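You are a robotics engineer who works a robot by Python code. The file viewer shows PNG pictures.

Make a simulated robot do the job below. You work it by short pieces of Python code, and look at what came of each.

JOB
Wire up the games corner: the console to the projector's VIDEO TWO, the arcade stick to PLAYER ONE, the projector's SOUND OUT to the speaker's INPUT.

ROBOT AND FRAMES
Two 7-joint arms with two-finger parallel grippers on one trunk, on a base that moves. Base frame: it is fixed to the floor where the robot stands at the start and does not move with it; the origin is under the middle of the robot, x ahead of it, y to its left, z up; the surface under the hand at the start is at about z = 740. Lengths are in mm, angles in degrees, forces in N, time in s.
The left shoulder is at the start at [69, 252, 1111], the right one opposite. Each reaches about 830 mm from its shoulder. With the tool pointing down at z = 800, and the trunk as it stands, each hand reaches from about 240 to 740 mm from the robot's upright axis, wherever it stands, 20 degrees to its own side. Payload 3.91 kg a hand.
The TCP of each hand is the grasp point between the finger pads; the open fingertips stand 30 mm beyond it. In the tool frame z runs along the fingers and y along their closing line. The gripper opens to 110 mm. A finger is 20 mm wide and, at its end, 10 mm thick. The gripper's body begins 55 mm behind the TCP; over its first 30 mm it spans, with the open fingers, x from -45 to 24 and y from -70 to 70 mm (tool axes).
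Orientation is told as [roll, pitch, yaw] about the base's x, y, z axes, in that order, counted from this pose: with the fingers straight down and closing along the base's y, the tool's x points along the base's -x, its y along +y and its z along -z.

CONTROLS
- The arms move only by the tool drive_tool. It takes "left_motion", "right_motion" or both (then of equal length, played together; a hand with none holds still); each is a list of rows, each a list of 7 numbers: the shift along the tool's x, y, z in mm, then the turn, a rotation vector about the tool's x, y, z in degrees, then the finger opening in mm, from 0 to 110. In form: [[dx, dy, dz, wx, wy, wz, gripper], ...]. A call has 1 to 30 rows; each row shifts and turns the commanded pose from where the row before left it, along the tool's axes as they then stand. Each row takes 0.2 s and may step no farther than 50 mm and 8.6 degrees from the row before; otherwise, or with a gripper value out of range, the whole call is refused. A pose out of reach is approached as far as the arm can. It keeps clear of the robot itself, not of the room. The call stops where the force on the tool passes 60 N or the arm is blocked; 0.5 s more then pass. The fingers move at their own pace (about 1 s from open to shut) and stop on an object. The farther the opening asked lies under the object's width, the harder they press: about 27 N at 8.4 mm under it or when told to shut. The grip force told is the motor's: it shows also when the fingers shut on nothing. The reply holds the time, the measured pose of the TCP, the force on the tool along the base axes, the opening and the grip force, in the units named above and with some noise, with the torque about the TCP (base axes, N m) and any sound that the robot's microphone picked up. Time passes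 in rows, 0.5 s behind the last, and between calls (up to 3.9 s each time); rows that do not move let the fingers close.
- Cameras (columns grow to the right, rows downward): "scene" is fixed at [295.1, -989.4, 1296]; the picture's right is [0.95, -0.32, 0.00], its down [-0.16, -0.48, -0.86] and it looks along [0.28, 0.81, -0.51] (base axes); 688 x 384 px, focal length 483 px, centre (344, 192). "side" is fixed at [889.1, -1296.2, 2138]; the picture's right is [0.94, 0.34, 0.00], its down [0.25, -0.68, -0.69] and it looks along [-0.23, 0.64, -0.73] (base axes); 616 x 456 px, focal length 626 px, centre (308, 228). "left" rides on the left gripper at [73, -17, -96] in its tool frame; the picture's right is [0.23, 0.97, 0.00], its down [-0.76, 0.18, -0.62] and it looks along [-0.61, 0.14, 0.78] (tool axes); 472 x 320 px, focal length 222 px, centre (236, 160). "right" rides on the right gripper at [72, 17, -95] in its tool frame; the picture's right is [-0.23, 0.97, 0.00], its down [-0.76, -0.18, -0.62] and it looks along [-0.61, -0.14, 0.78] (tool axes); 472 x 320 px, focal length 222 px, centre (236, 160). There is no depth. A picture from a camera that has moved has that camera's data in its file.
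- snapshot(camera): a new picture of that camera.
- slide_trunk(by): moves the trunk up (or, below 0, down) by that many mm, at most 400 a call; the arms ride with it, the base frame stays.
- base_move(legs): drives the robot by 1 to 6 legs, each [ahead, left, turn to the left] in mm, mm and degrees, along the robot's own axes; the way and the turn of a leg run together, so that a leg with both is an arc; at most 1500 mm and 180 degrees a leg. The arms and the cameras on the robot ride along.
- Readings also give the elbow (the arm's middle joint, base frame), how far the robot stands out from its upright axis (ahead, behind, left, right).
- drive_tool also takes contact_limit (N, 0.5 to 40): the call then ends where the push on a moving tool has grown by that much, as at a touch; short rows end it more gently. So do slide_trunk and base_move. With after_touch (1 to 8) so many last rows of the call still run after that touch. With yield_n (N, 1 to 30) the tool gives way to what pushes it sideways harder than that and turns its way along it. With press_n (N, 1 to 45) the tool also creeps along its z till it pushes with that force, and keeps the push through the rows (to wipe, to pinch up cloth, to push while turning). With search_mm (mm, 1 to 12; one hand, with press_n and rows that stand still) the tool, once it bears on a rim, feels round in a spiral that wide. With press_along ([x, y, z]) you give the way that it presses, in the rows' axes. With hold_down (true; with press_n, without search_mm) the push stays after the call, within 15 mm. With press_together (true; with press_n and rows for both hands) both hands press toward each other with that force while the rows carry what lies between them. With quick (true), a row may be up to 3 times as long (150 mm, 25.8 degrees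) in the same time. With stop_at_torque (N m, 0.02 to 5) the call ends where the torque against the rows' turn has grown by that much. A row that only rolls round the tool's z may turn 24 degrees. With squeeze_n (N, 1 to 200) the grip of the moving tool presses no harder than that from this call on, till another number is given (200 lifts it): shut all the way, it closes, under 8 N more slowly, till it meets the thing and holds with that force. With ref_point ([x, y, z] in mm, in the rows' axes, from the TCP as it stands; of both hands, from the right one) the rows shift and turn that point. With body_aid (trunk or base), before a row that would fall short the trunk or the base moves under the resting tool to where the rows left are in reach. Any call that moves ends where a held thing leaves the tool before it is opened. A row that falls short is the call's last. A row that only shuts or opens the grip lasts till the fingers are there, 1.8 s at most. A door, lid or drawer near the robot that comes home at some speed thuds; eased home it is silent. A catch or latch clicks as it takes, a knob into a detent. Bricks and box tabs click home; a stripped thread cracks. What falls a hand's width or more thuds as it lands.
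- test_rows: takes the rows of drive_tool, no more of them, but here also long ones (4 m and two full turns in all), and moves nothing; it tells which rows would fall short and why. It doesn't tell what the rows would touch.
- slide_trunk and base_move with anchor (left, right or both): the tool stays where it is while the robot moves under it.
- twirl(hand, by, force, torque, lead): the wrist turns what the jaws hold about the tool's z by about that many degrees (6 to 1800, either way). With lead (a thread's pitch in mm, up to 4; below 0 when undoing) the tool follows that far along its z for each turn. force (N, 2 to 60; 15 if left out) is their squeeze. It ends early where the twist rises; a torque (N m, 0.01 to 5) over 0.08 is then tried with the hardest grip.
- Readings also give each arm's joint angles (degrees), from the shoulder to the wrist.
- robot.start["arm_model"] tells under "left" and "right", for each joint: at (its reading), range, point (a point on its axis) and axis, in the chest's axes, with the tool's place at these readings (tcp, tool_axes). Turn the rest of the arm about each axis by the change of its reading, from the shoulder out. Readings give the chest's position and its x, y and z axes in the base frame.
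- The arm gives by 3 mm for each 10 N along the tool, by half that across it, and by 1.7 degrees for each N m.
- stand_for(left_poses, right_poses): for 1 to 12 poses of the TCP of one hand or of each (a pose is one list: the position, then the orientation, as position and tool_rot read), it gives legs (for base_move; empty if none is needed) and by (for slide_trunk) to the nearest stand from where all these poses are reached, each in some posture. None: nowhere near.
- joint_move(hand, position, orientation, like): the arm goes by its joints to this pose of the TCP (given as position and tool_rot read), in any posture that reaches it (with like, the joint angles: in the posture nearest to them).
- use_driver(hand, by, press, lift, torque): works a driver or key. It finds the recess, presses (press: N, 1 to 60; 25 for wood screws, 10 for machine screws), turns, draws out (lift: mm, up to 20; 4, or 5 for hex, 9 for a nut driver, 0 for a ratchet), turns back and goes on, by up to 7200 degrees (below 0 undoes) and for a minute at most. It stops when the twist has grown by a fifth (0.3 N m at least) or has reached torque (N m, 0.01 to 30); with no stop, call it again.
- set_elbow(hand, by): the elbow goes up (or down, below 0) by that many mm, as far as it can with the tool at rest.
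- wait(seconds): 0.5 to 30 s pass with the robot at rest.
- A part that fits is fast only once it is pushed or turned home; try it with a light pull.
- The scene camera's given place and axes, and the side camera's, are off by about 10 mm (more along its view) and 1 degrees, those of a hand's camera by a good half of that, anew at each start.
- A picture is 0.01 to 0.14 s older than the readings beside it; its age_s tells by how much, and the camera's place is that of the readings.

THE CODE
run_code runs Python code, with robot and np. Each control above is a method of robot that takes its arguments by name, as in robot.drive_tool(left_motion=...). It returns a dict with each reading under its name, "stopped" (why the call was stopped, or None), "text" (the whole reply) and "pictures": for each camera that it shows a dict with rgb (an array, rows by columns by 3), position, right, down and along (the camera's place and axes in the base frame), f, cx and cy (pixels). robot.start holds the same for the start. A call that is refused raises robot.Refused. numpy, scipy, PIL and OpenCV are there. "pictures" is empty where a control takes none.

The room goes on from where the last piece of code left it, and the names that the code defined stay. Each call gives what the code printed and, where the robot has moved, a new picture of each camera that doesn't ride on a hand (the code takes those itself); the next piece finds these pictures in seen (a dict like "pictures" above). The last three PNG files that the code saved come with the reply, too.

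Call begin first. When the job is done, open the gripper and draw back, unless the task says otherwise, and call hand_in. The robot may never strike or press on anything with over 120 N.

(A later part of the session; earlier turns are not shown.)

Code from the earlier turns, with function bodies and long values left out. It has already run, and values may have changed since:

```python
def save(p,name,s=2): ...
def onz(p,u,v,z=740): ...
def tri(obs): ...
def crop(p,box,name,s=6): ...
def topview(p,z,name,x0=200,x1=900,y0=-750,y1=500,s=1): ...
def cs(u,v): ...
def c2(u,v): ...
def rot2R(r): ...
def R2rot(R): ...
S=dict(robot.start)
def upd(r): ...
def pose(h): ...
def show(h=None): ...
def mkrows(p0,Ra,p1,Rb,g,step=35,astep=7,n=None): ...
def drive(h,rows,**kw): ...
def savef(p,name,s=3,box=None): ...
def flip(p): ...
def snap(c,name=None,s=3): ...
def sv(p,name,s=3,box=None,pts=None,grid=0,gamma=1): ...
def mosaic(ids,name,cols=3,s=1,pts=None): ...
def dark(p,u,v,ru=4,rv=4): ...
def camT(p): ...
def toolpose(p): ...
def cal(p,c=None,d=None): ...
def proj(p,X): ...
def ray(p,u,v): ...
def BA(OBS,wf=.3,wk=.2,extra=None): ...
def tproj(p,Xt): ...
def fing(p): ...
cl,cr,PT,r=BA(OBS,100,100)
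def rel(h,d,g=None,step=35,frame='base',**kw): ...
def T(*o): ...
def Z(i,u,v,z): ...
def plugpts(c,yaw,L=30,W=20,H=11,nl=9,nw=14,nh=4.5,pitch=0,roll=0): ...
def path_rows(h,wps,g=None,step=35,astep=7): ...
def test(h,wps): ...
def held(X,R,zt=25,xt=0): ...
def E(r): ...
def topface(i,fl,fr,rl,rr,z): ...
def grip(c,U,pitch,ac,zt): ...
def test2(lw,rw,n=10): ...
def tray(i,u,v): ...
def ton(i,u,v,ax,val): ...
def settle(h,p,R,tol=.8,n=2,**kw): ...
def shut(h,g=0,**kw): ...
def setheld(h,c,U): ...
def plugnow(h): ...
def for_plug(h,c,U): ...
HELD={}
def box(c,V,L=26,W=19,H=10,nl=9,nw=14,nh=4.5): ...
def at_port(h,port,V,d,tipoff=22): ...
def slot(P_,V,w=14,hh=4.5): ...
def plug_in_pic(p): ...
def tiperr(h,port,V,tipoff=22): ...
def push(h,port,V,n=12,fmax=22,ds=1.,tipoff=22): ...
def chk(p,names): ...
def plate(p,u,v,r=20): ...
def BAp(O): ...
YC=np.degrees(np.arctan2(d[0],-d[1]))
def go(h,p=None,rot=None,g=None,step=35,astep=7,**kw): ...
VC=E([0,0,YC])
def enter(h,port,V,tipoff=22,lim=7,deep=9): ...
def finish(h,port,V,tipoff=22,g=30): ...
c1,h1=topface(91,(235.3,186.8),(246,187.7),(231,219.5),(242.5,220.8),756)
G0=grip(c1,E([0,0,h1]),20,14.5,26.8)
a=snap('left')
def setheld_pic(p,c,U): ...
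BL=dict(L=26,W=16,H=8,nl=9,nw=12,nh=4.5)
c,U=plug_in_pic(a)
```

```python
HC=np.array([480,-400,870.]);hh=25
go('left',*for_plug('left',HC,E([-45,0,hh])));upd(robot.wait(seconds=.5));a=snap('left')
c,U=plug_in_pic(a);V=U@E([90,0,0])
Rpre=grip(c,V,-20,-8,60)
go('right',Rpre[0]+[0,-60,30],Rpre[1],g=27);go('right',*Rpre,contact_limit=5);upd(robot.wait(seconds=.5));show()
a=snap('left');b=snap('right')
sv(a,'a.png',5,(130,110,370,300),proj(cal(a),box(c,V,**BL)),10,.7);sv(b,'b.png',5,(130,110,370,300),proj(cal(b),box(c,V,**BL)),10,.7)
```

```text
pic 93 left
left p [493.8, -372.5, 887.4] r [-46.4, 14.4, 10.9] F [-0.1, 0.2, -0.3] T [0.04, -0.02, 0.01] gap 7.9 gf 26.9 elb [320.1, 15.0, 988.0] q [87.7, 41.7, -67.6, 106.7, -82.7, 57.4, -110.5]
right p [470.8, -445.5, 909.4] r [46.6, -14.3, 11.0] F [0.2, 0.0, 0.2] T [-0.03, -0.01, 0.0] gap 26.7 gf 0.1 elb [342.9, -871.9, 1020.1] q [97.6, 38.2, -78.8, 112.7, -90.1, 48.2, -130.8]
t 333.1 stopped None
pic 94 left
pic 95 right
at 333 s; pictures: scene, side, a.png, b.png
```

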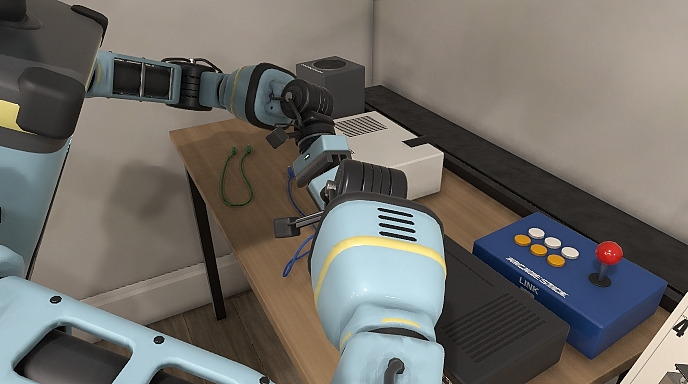

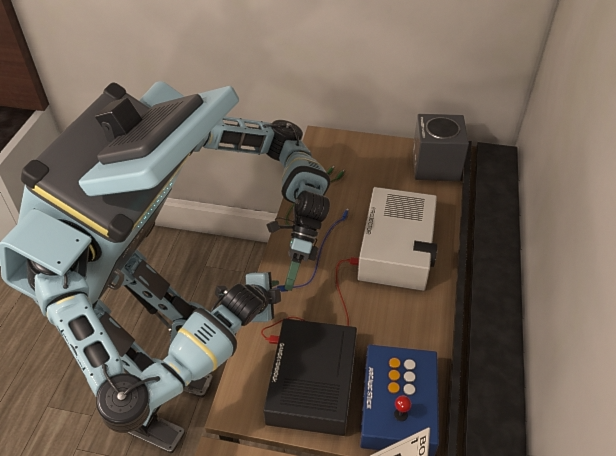

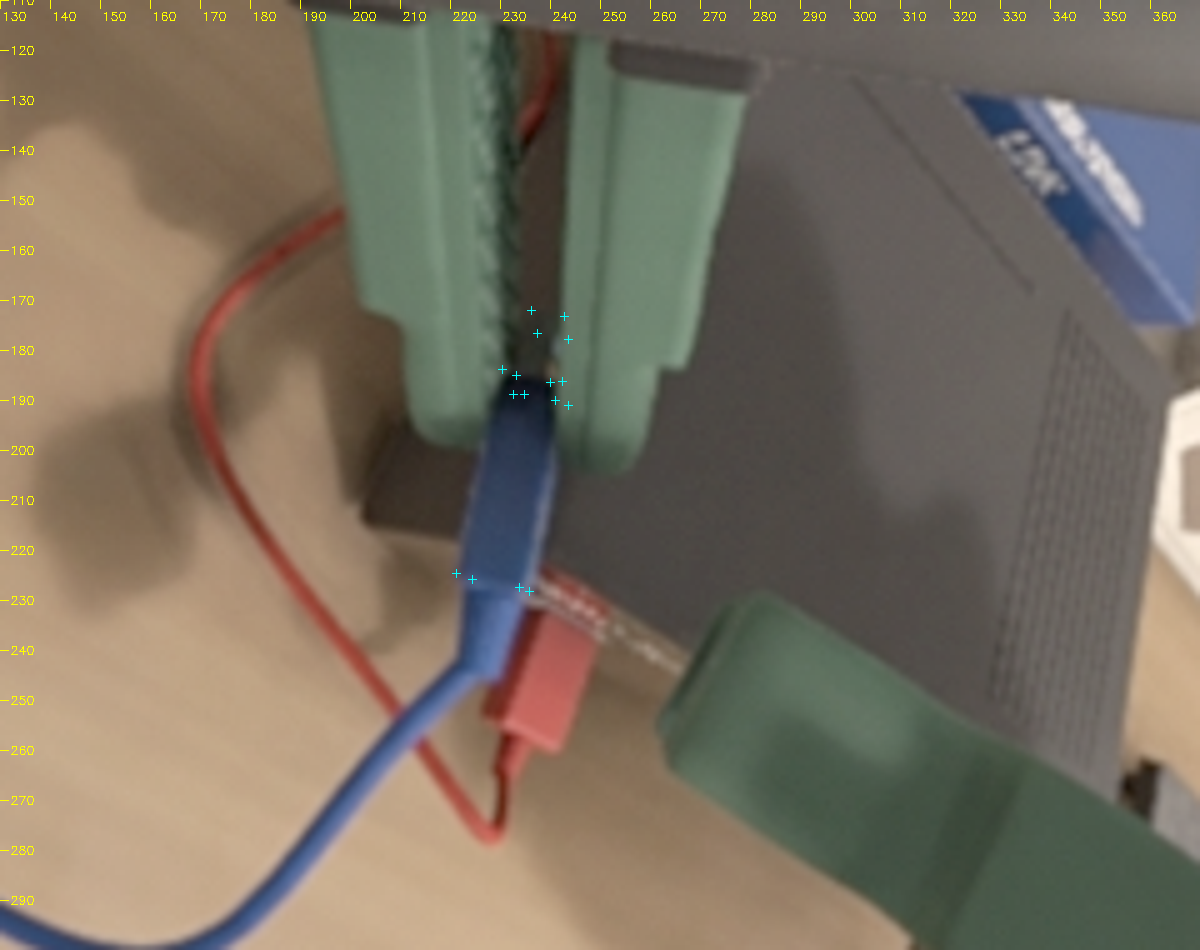

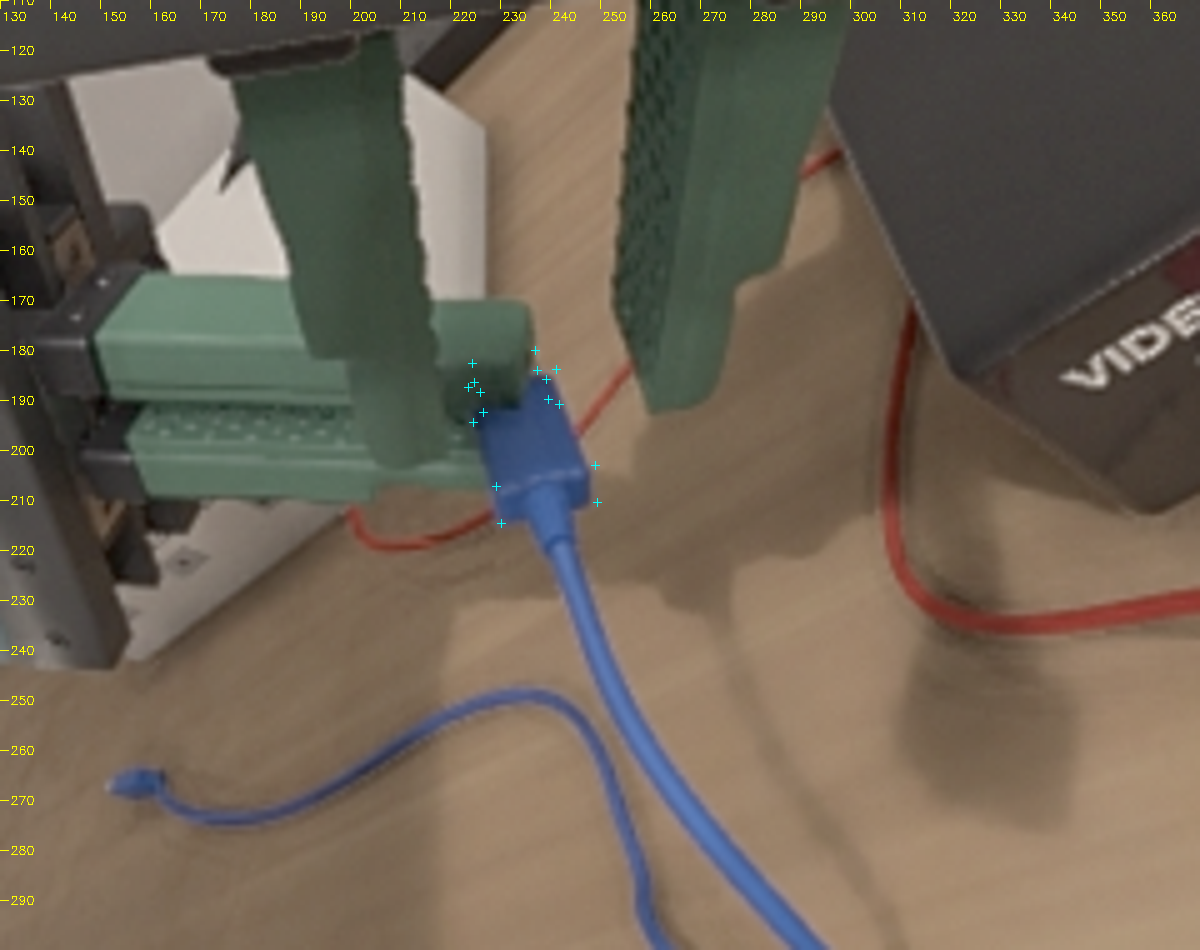

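```python
c=c+V@np.array([0,.8,-.3])
Rc=grip(c,V,-20,-8,24)
go('right',*Rc,step=5,contact_limit=4);upd(robot.wait(seconds=.5));b=snap('right');print(Rc[0],pose('right')[0])
q=cal(b);ey=(q['tR'].T@(c-q['tp']))[1];print('lateral',ey)
if abs(ey)>.8: rel('right',[0,ey*.8,0],frame='tool')
shut('right');upd(robot.wait(seconds=.5));show();b=snap('right');setheld_pic(b,c,V)
shut('left',20);rel('left',[0,0,-40],frame='tool',step=8,contact_limit=5);upd(robot.wait(seconds=.5))
a=snap('left');b=snap('right');c,V=plug_in_pic(b)
sv(a,'a.png',9,(180,170,300,270),proj(cal(a),box(c,V,**BL)),10,.7);sv(b,'b.png',9,(180,120,300,220),proj(cal(b),box(c,V,**BL)),10,.7)
```

```text
pic 96 right
[ 472.31 -419.68  885.72] [ 473.2 -421.   884.8]
lateral 1.6554538575393274
right gap 14.6 gf 26.9
left p [493.7, -372.3, 887.6] r [-46.4, 14.4, 10.9] F [-0.6, 0.2, 1.1] T [0.03, 0.0, -0.02] gap 7.9 gf 27.2 elb [318.9, 19.5, 988.5] q [87.8, 41.7, -67.6, 106.7, -82.7, 57.4, -110.5]
right p [473.4, -420.3, 886.0] r [46.9, -13.9, 10.4] F [0.9, -0.6, 1.2] T [-0.04, -0.02, 0.0] gap 14.6 gf 27.3 elb [352.1, -847.1, 1006.6] q [95.9, 33.6, -80.5, 109.3, -94.0, 46.5, -128.8]
t 337.4 stopped None
pic 97 right
held [-6.67  0.   27.48]
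left gap 19.9 gf 0.0
pic 98 left
pic 99 right
at 340 s; pictures: scene, side, a.png, b.png
```

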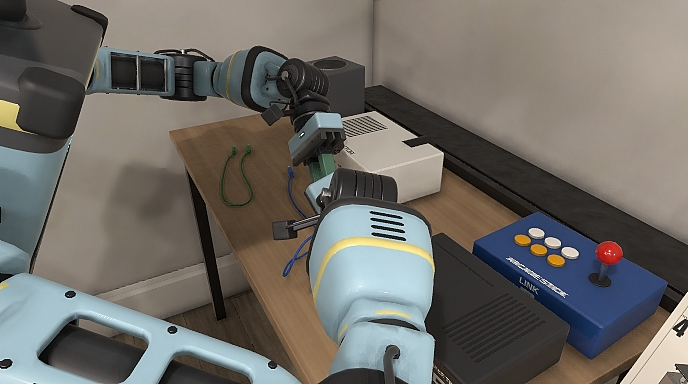

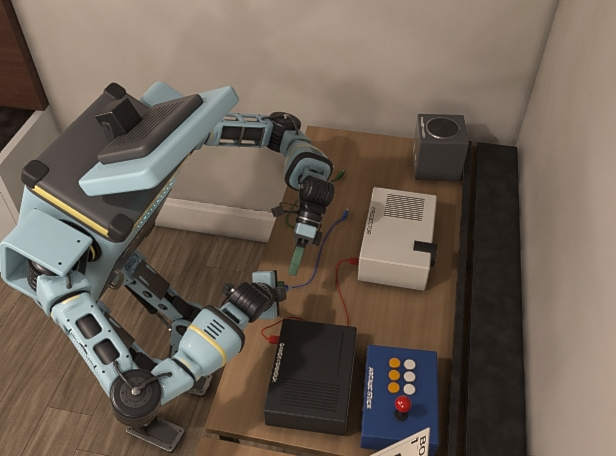

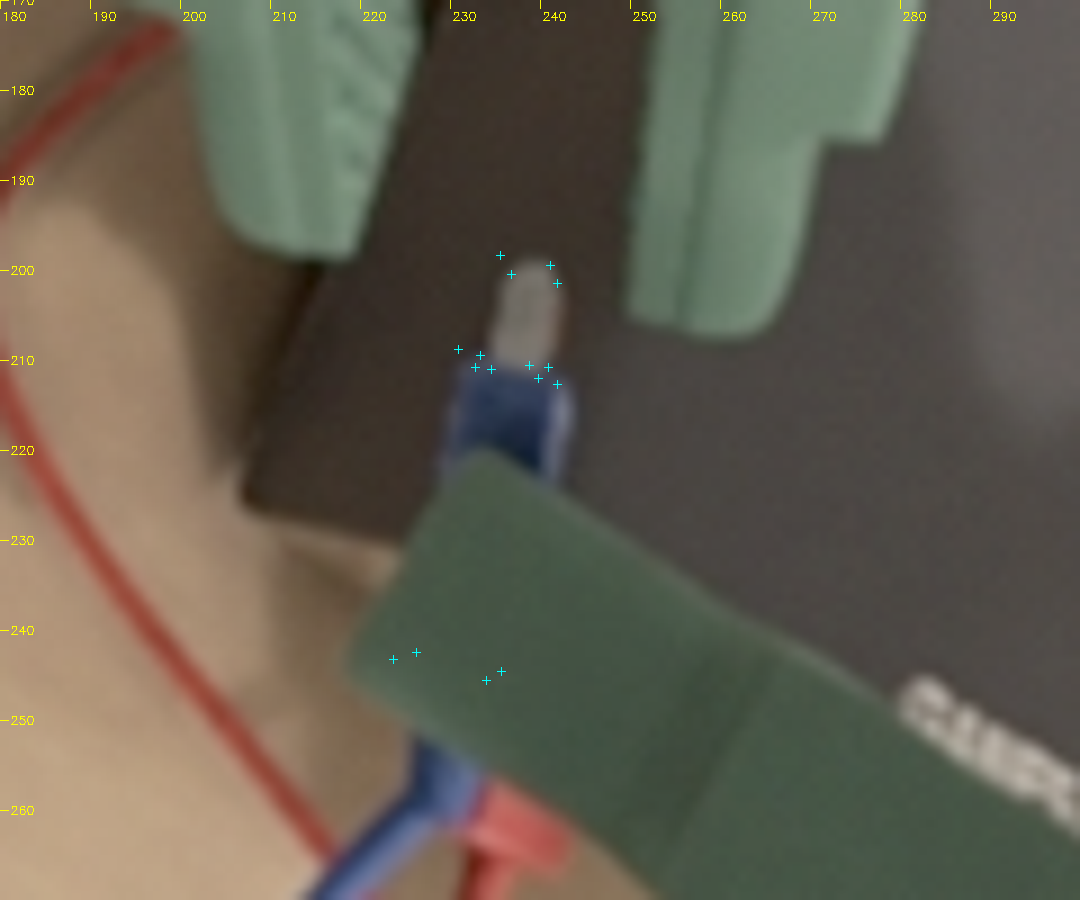

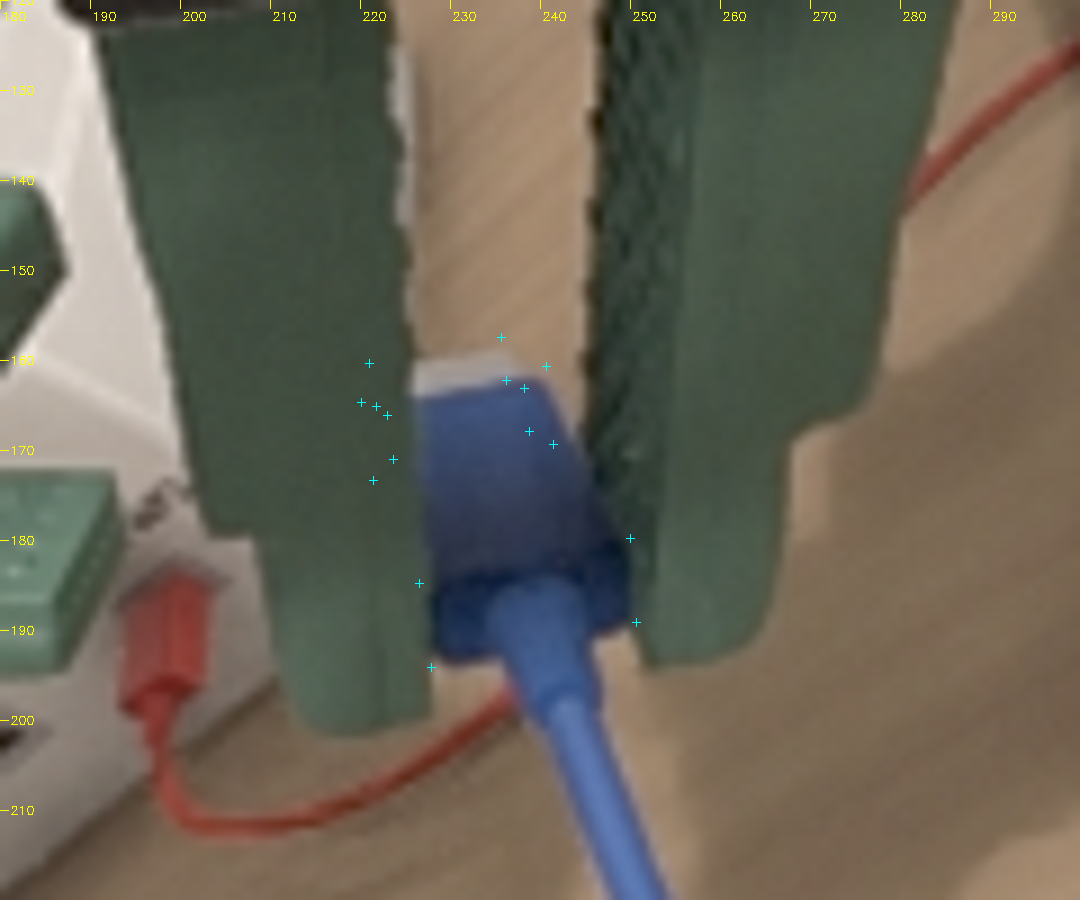

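```python
HELD['right']=(HELD['right'][0]+HELD['right'][1]@np.array([-.7,0,0]),HELD['right'][1]);BL['W']=15
go('left',[480,-250,930],[-20,0,10],g=60);go('left',[480,-180,930],[0,-15,10])
go('right',*for_plug('right',[450,-500,860],VC));go('right',*for_plug('right',[465,-596,825],VC))
go('right',*at_port('right',PT['P1'],VC,18),step=15,contact_limit=5)
e,p=tiperr('right',PT['P1'],VC);show()
sv(p,'c.png',9,(180,120,300,220),proj(cal(p),np.vstack([box(*plug_in_pic(p),**BL)[:8],slot(PT['P1'],VC,12)])),10,.7);sv(p,'a.png',2)
```

```text
pic 100 right
tip err [-19.21  -0.91   1.29] ang [-0.11  0.16  0.04]
left p [478.7, -179.3, 930.0] r [0.0, -15.1, 9.6] F [-0.7, 0.7, 0.6] T [0.01, 0.01, 0.02] gap 59.9 gf 0.0 elb [283.2, 81.3, 1077.2] q [106.7, 57.8, -76.4, 125.4, -108.0, 92.7, -104.7]
right p [470.9, -596.4, 802.3] r [0.0, -20.1, 11.2] F [0.4, 0.9, -0.8] T [-0.03, 0.03, 0.04] gap 14.6 gf 26.8 elb [335.4, -899.6, 1053.3] q [105.8, 44.4, -100.9, 122.5, -128.5, 72.3, -105.5]
t 349.1 stopped None
at 349 s; pictures: scene, side, c.png, a.png
```

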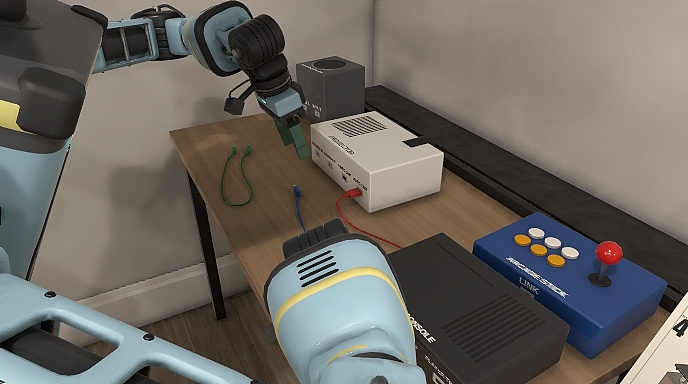

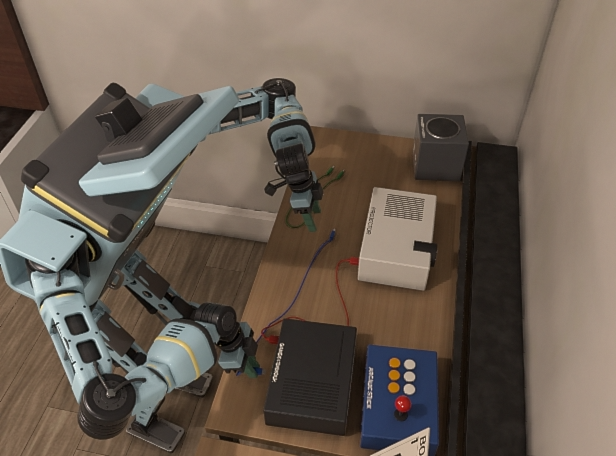

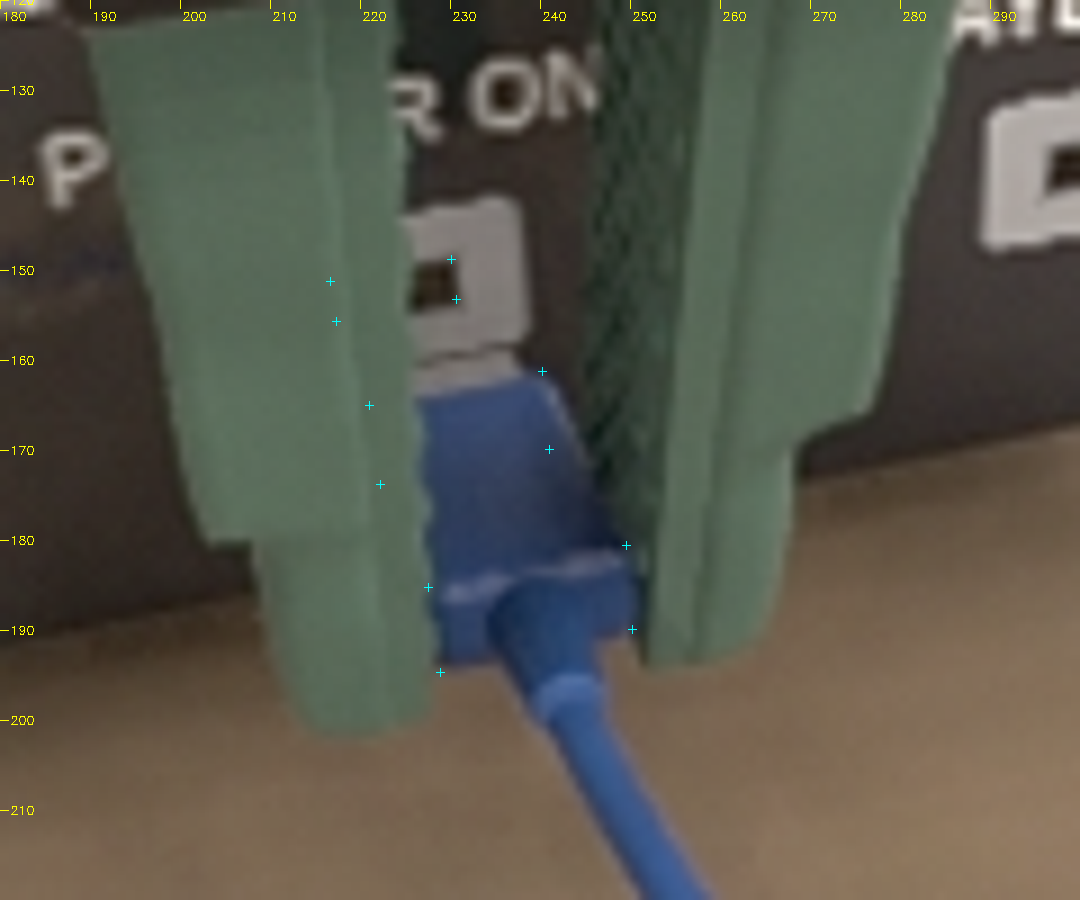

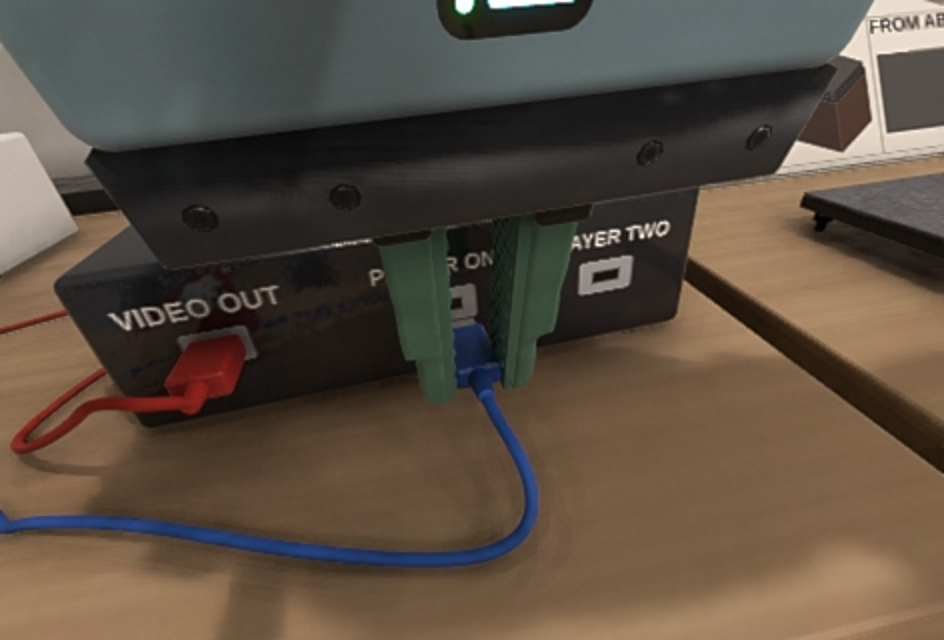

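```python
e,p=enter('right',PT['P1'],VC)
sv(p,'a.png',9,(180,120,300,220),proj(cal(p),slot(PT['P1'],VC,12)),10,.7)
if e[0]>1.2: push('right',PT['P1'],VC,n=16,fmax=14)
e,p=tiperr('right',PT['P1'],VC)
sv(p,'b.png',3,None,proj(cal(p),[PT['P2']]),0,.7)
```

```text
pic 101 right
tip err [-19.16  -1.01   1.41] ang [-0.16  0.16  0.02]
pic 102 right
tip err [-8.81  0.47 -0.7 ] ang [-0.18  0.16  0.04]
pic 103 right
tip err [-3.29  0.57 -0.24] ang [-0.19  0.22  0.01]
STOP: stopped in row 16 (right hand): the force on the tool changed by as much as was asked; the commanded pose now lies on the row's line, as far along as the tool got
[]
pic 104 right
tip err [3.28 0.92 0.21] ang [-0.28  0.22 -0.1 ]
F [-2.44 -1.44  0.  ]
0 e [2.92 0.97 0.34] F [-3.24 -1.38  0.4 ] T [-0.04  0.06 -0.04] []
1 e [2.82 0.87 0.21] F [-5.05 -1.72  0.7 ] T [-0.03  0.06 -0.05] []
2 e [3.09 1.04 0.24] F [-8.59 -1.1   1.8 ] T [-0.02  0.15 -0.02] []
3 e [3.09 1.04 0.24] F [-7.85 -1.46  1.4 ] T [-0.06  0.15 -0.06] []
4 e [ 3.95  0.45 -0.22] F [-9.34 -0.23  0.5 ] T [-0.06  0.16 -0.02] []
5 e [ 4.28  0.52 -0.22] F [-10.99  -2.34   2.  ] T [-0.06  0.16 -0.09] []
6 e [ 4.65 -0.68 -0.82] F [-11.56  -1.11   1.4 ] T [-0.04  0.22 -0.05] []
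7 e [ 4.82 -0.62 -0.89] F [-12.81  -1.26   2.1 ] T [-0.02  0.24 -0.06] []
8 e [ 8.47 -0.18 -0.19] F [-8.59 -0.59 -0.2 ] T [-0.02  0.22 -0.06] ['heard: snap']
9 e [10.04  0.52 -1.59] F [-9.96 -0.31  1.5 ] T [-0.02  0.18  0.  ] []
10 e [10.22  0.51 -1.55] F [-12.89  -1.65   1.  ] T [-0.02  0.23 -0.02] []
11 e [10.22  0.51 -1.55] F [-13.26  -1.47   1.9 ] T [-0.01  0.23 -0.06] []
12 e [10.23  0.62 -1.58] F [-14.67  -0.37   1.8 ] T [-0.04  0.24  0.01] []
pic 105 right
tip err [10.05  0.47 -0.66] ang [-0.19  1.04  0.11]
at 366 s; pictures: scene, side, a.png, b.png
```

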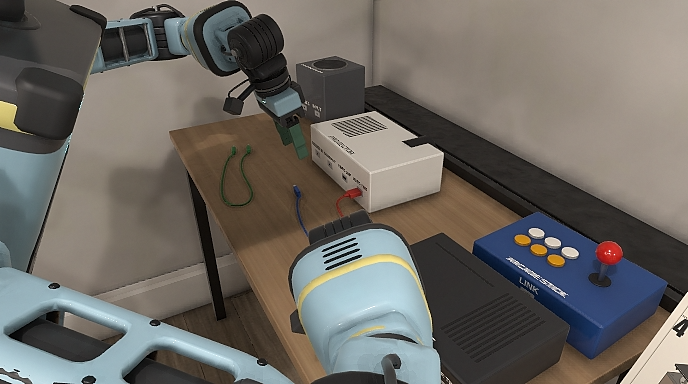

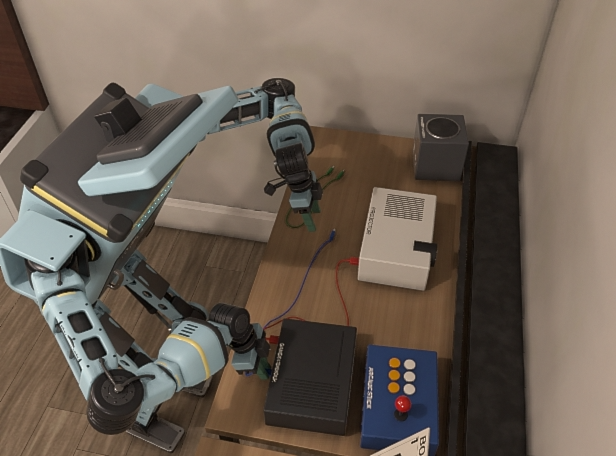

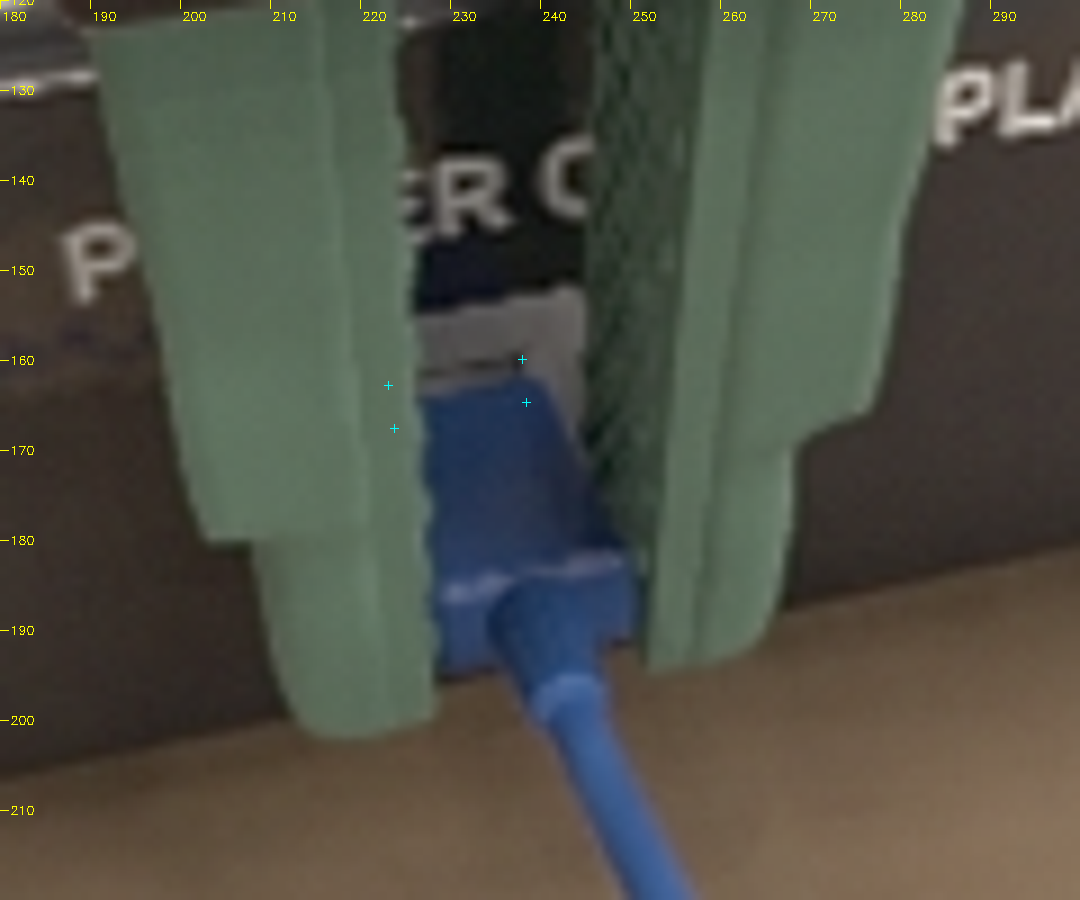

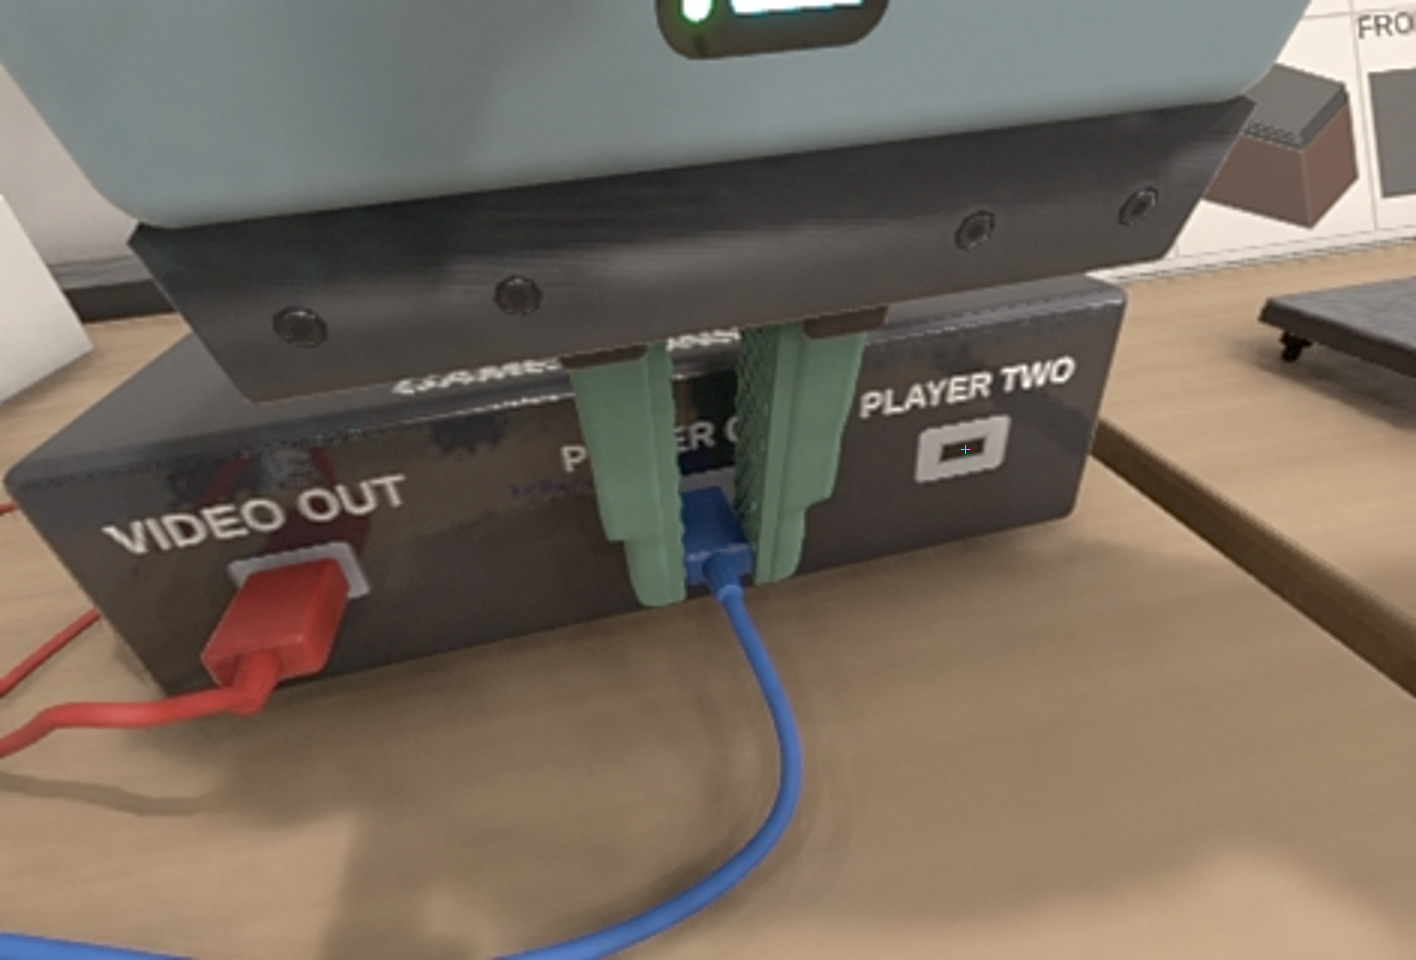

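```python
finish('right',PT['P1'],VC,g=26)
go('right',[430,-520,880],[0,-5,40],g=90);upd(robot.wait(seconds=.5));a=snap('right');sv(a,'a.png',3,gamma=.7)
go('right',[440,-420,880],[0,0,40],g=90);upd(robot.wait(seconds=.5));a=snap('right');sv(a,'b.png',3,gamma=.7)
```

```text
pull
0 e [10.23  0.62 -1.58] F [-13.63  -0.78   1.4 ] T [-0.    0.29  0.01] []
1 e [10.33  0.47 -1.58] F [-12.09  -1.2    0.3 ] T [-0.02  0.28  0.02] []
2 e [10.31  0.68 -1.55] F [-9.    0.41 -0.3 ] T [-0.    0.24  0.03] []
3 e [10.38  0.52 -1.52] F [-6.    0.61  1.1 ] T [-0.01  0.15  0.  ] []
4 e [10.29  0.6  -1.49] F [-3.03 -1.32 -0.3 ] T [-0.02  0.13  0.03] []
5 e [10.31  0.56 -1.53] F [-2.49 -0.2   0.7 ] T [-0.01  0.1   0.07] []
6 e [10.33  0.52 -1.44] F [0.24 0.16 0.6 ] T [0.01 0.03 0.06] []
7 e [10.31  0.42 -1.44] F [ 3.55  0.91 -0.2 ] T [0.04 0.05 0.06] []
reseat
0 e [10.35  0.62 -1.36] F [ 0.47  0.31 -0.6 ] T [-0.02  0.14  0.01] []
1 e [10.33  0.59 -1.33] F [-3.34 -0.34 -0.1 ] T [-0.01  0.15 -0.02] []
2 e [10.33  0.59 -1.33] F [-3.65 -0.89 -0.2 ] T [ 0.01  0.15 -0.01] []
3 e [10.3   0.45 -1.52] F [-5.13 -1.61 -0.3 ] T [-0.03  0.19 -0.02] []
right gap 25.7 gf 0.2
pic 106 right
pic 107 right
at 383 s; pictures: scene, side, a.png, b.png
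```

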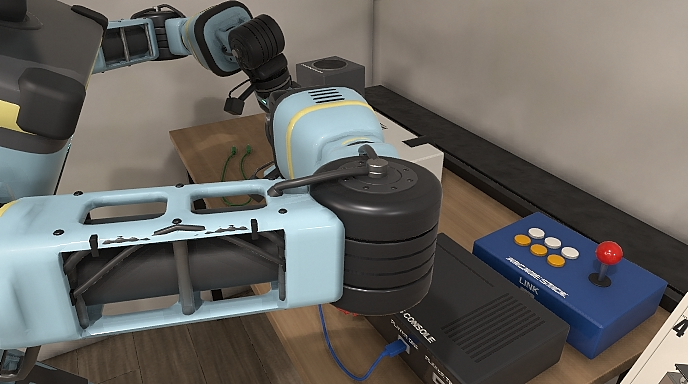

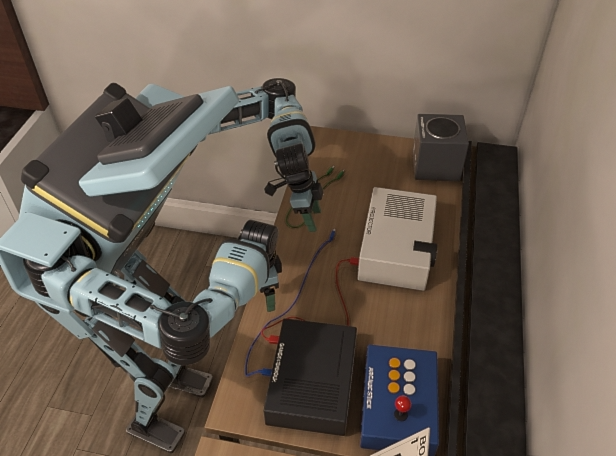

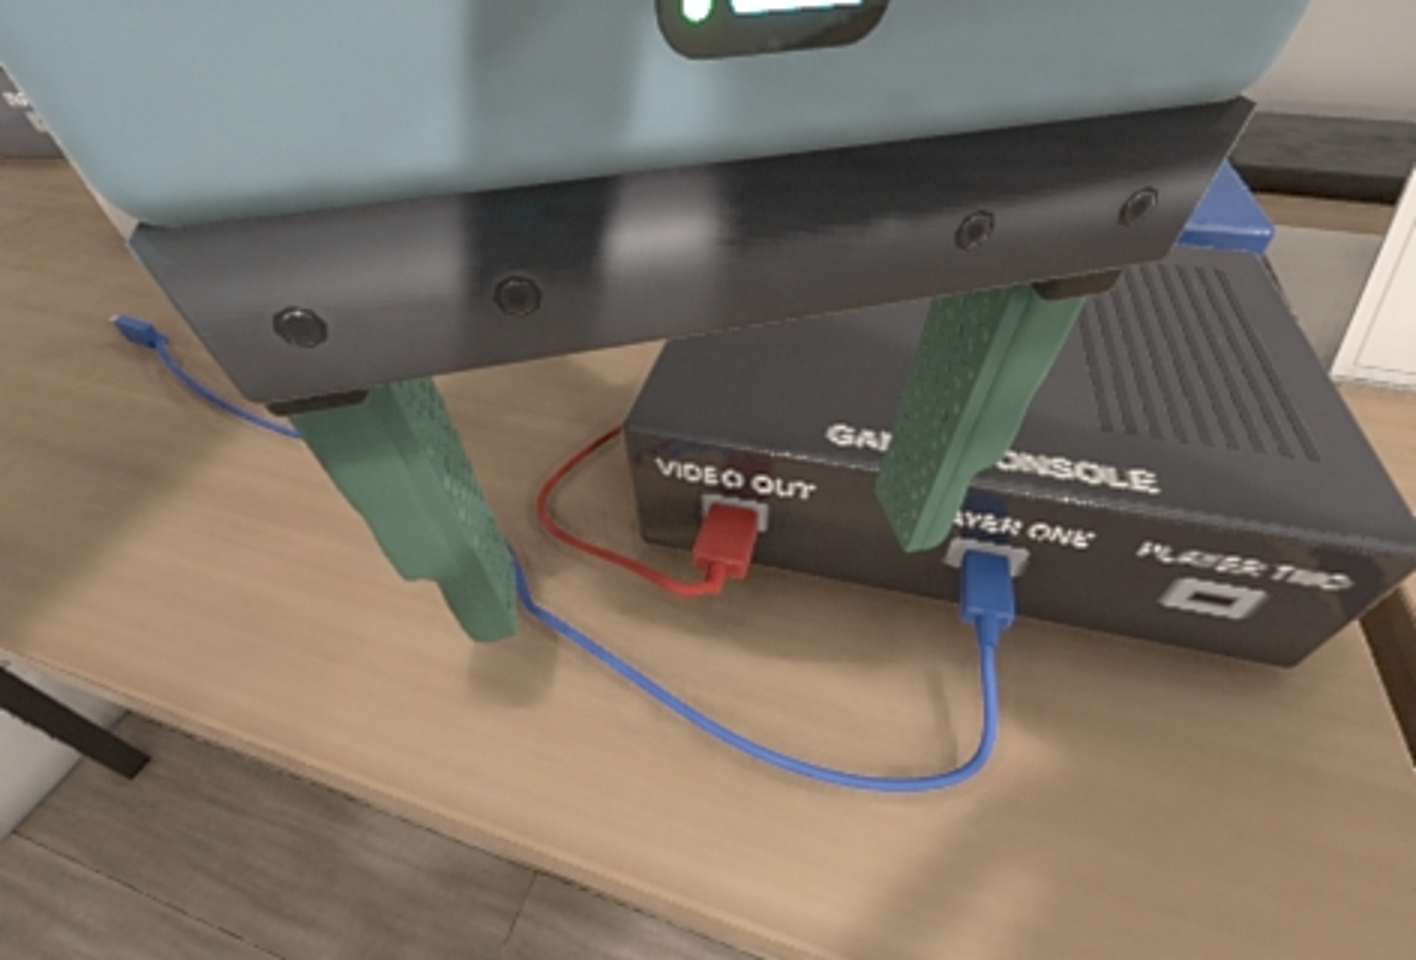

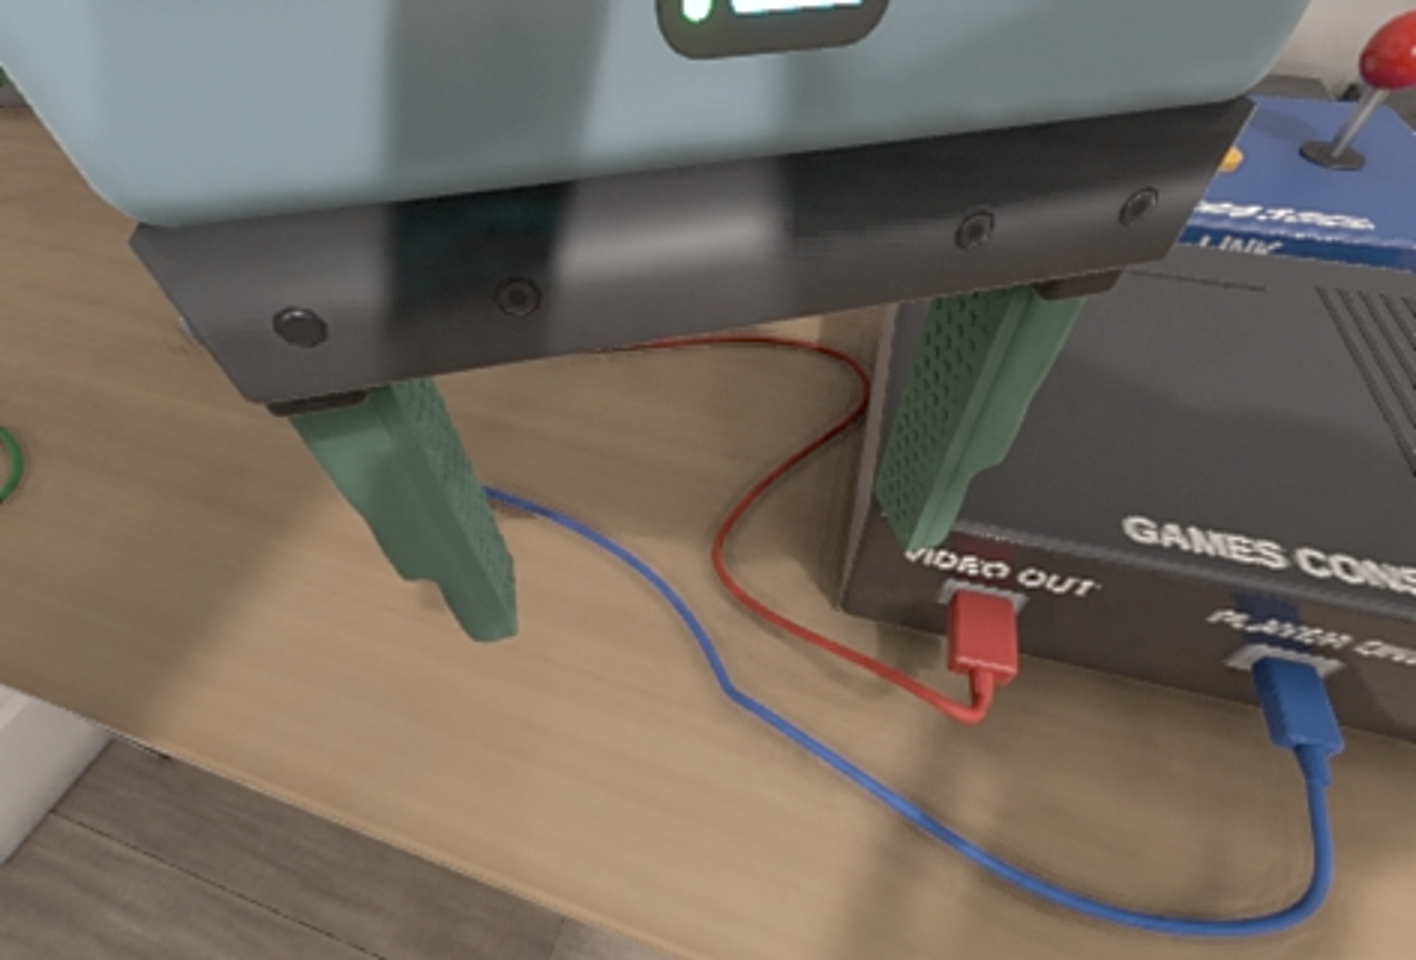

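```python
go('right',[450,-560,930],[0,-10,11.56],g=100)
r=upd(robot.base_move(legs=[[55,-120,0]]));print(S['robot x, y, heading'],r['stopped'])
nC=VC[:,0];lC=VC[:,1]
back=np.array([682.4,-411.3,0])-130*lC;print(back)
Pp=back+17*nC;RP=rot2R([0,0,YC])
test('right',[(Pp+[0,0,870],RP),(Pp+[0,0,830],RP),(Pp+[0,0,830]-55*nC,RP)])
go('right',Pp+[0,0,865],RP);upd(robot.wait(seconds=.5));show();a=snap('right')
pts=[back+lC*t+[0,0,816] for t in(-130,-65,0,65,130)]+[Pp+lC*s*55+nC*t+[0,0,816] for s in(-1,1) for t in(-10,10)]
sv(a,'a.png',3,None,proj(cal(a),pts),20,.7)
```

```text
[71.2, -558.7, -0.3] None
[ 708.45 -538.66    0.  ]
4 right hand would fall short: row 2, 3 (row 2: the arm is stretched; short by 7.0 mm and 0.0 degrees; another posture of the arm reaches the last pose; with body_aid the robot looks for a place from which the rows are in reach)
right p [716.1, -540.8, 868.1] r [0.2, -0.5, 11.4] F [0.1, 0.4, -0.3] T [-0.01, 0.03, 0.01] gap 99.8 gf 0.0 elb [446.9, -694.3, 1084.7] q [112.9, -14.5, -90.6, 21.2, -92.7, 84.7, -155.8]
t 388.6 stopped None
Traceback (most recent call last):
  File "code50", line 8, in <module>
    go('right',Pp+[0,0,865],RP);upd(robot.wait(seconds=.5));show();a=snap('right')
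    ~~^^^^^^^^^^^^^^^^^^^^^^^^^
  File "code32", line 8, in go
    if ep>5 or er>2.5: show(h);raise RuntimeError(f'fell short {ep:.1f} mm {er:.1f} deg')
                               ^^^^^^^^^^^^^^^^^^^^^^^^^^^^^^^^^^^^^^^^^^^^^^^^^^^^^^^^^^
RuntimeError: fell short 11.0 mm 0.6 deg
at 389 s; pictures: scene, side
```

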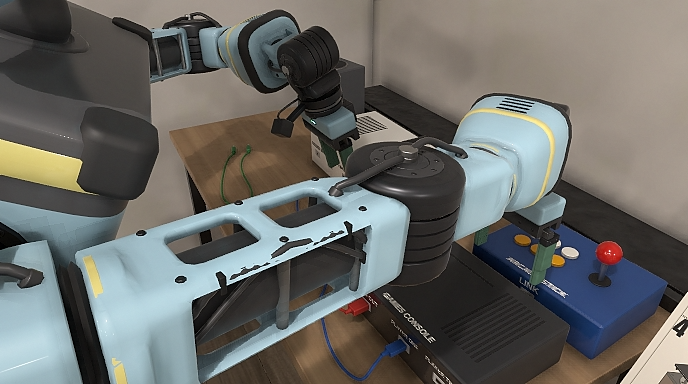

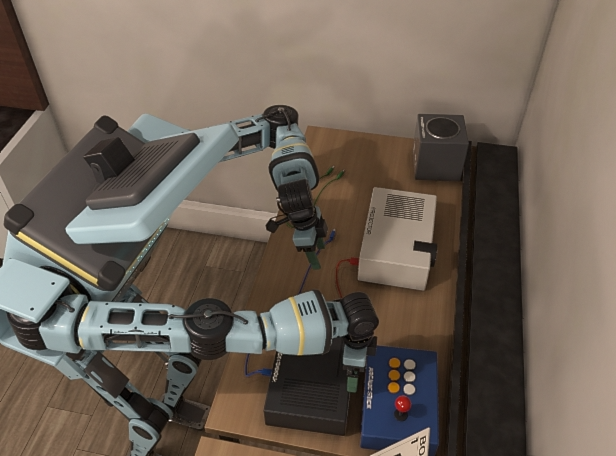

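```python
go('right',[660,-550,880],[0,-3,YC])
r=upd(robot.base_move(legs=[[70,0,0]],anchor='both'));print(S['robot x, y, heading'],r['stopped'])
test('right',[(Pp+[0,0,870],RP),(Pp+[0,0,830],RP),(Pp+[0,0,830]-55*nC,RP)])
go('right',Pp+[0,0,860],RP);upd(robot.wait(seconds=.5));show();a=snap('right')
pts=[back+lC*t+[0,0,816] for t in(-130,-65,0,65,130)]+[Pp+lC*s*55+nC*t+[0,0,816] for s in(-1,1) for t in(-10,10)]
sv(a,'a.png',3,None,proj(cal(a),pts),20,.7)
```

```text
[137.0, -554.7, -0.5] None
3 every row is in reach
left p [532.6, -299.5, 930.3] r [0.0, -15.1, 9.5] F [0.1, -0.6, -0.8] T [-0.01, 0.02, -0.03] gap 59.9 gf 0.0 elb [378.6, -20.2, 1080.2] q [104.6, 63.6, -75.5, 139.6, -107.7, 94.4, -96.4]
right p [724.4, -533.6, 858.2] r [0.1, -0.1, 11.3] F [-0.6, 0.1, 0.6] T [0.04, 0.01, 0.02] gap 99.8 gf 0.0 elb [535.1, -775.5, 1075.1] q [112.1, -0.8, -92.0, 56.0, -94.2, 84.7, -134.5]
t 393.4 stopped None
pic 108 right
at 393 s; pictures: scene, side, a.png
```

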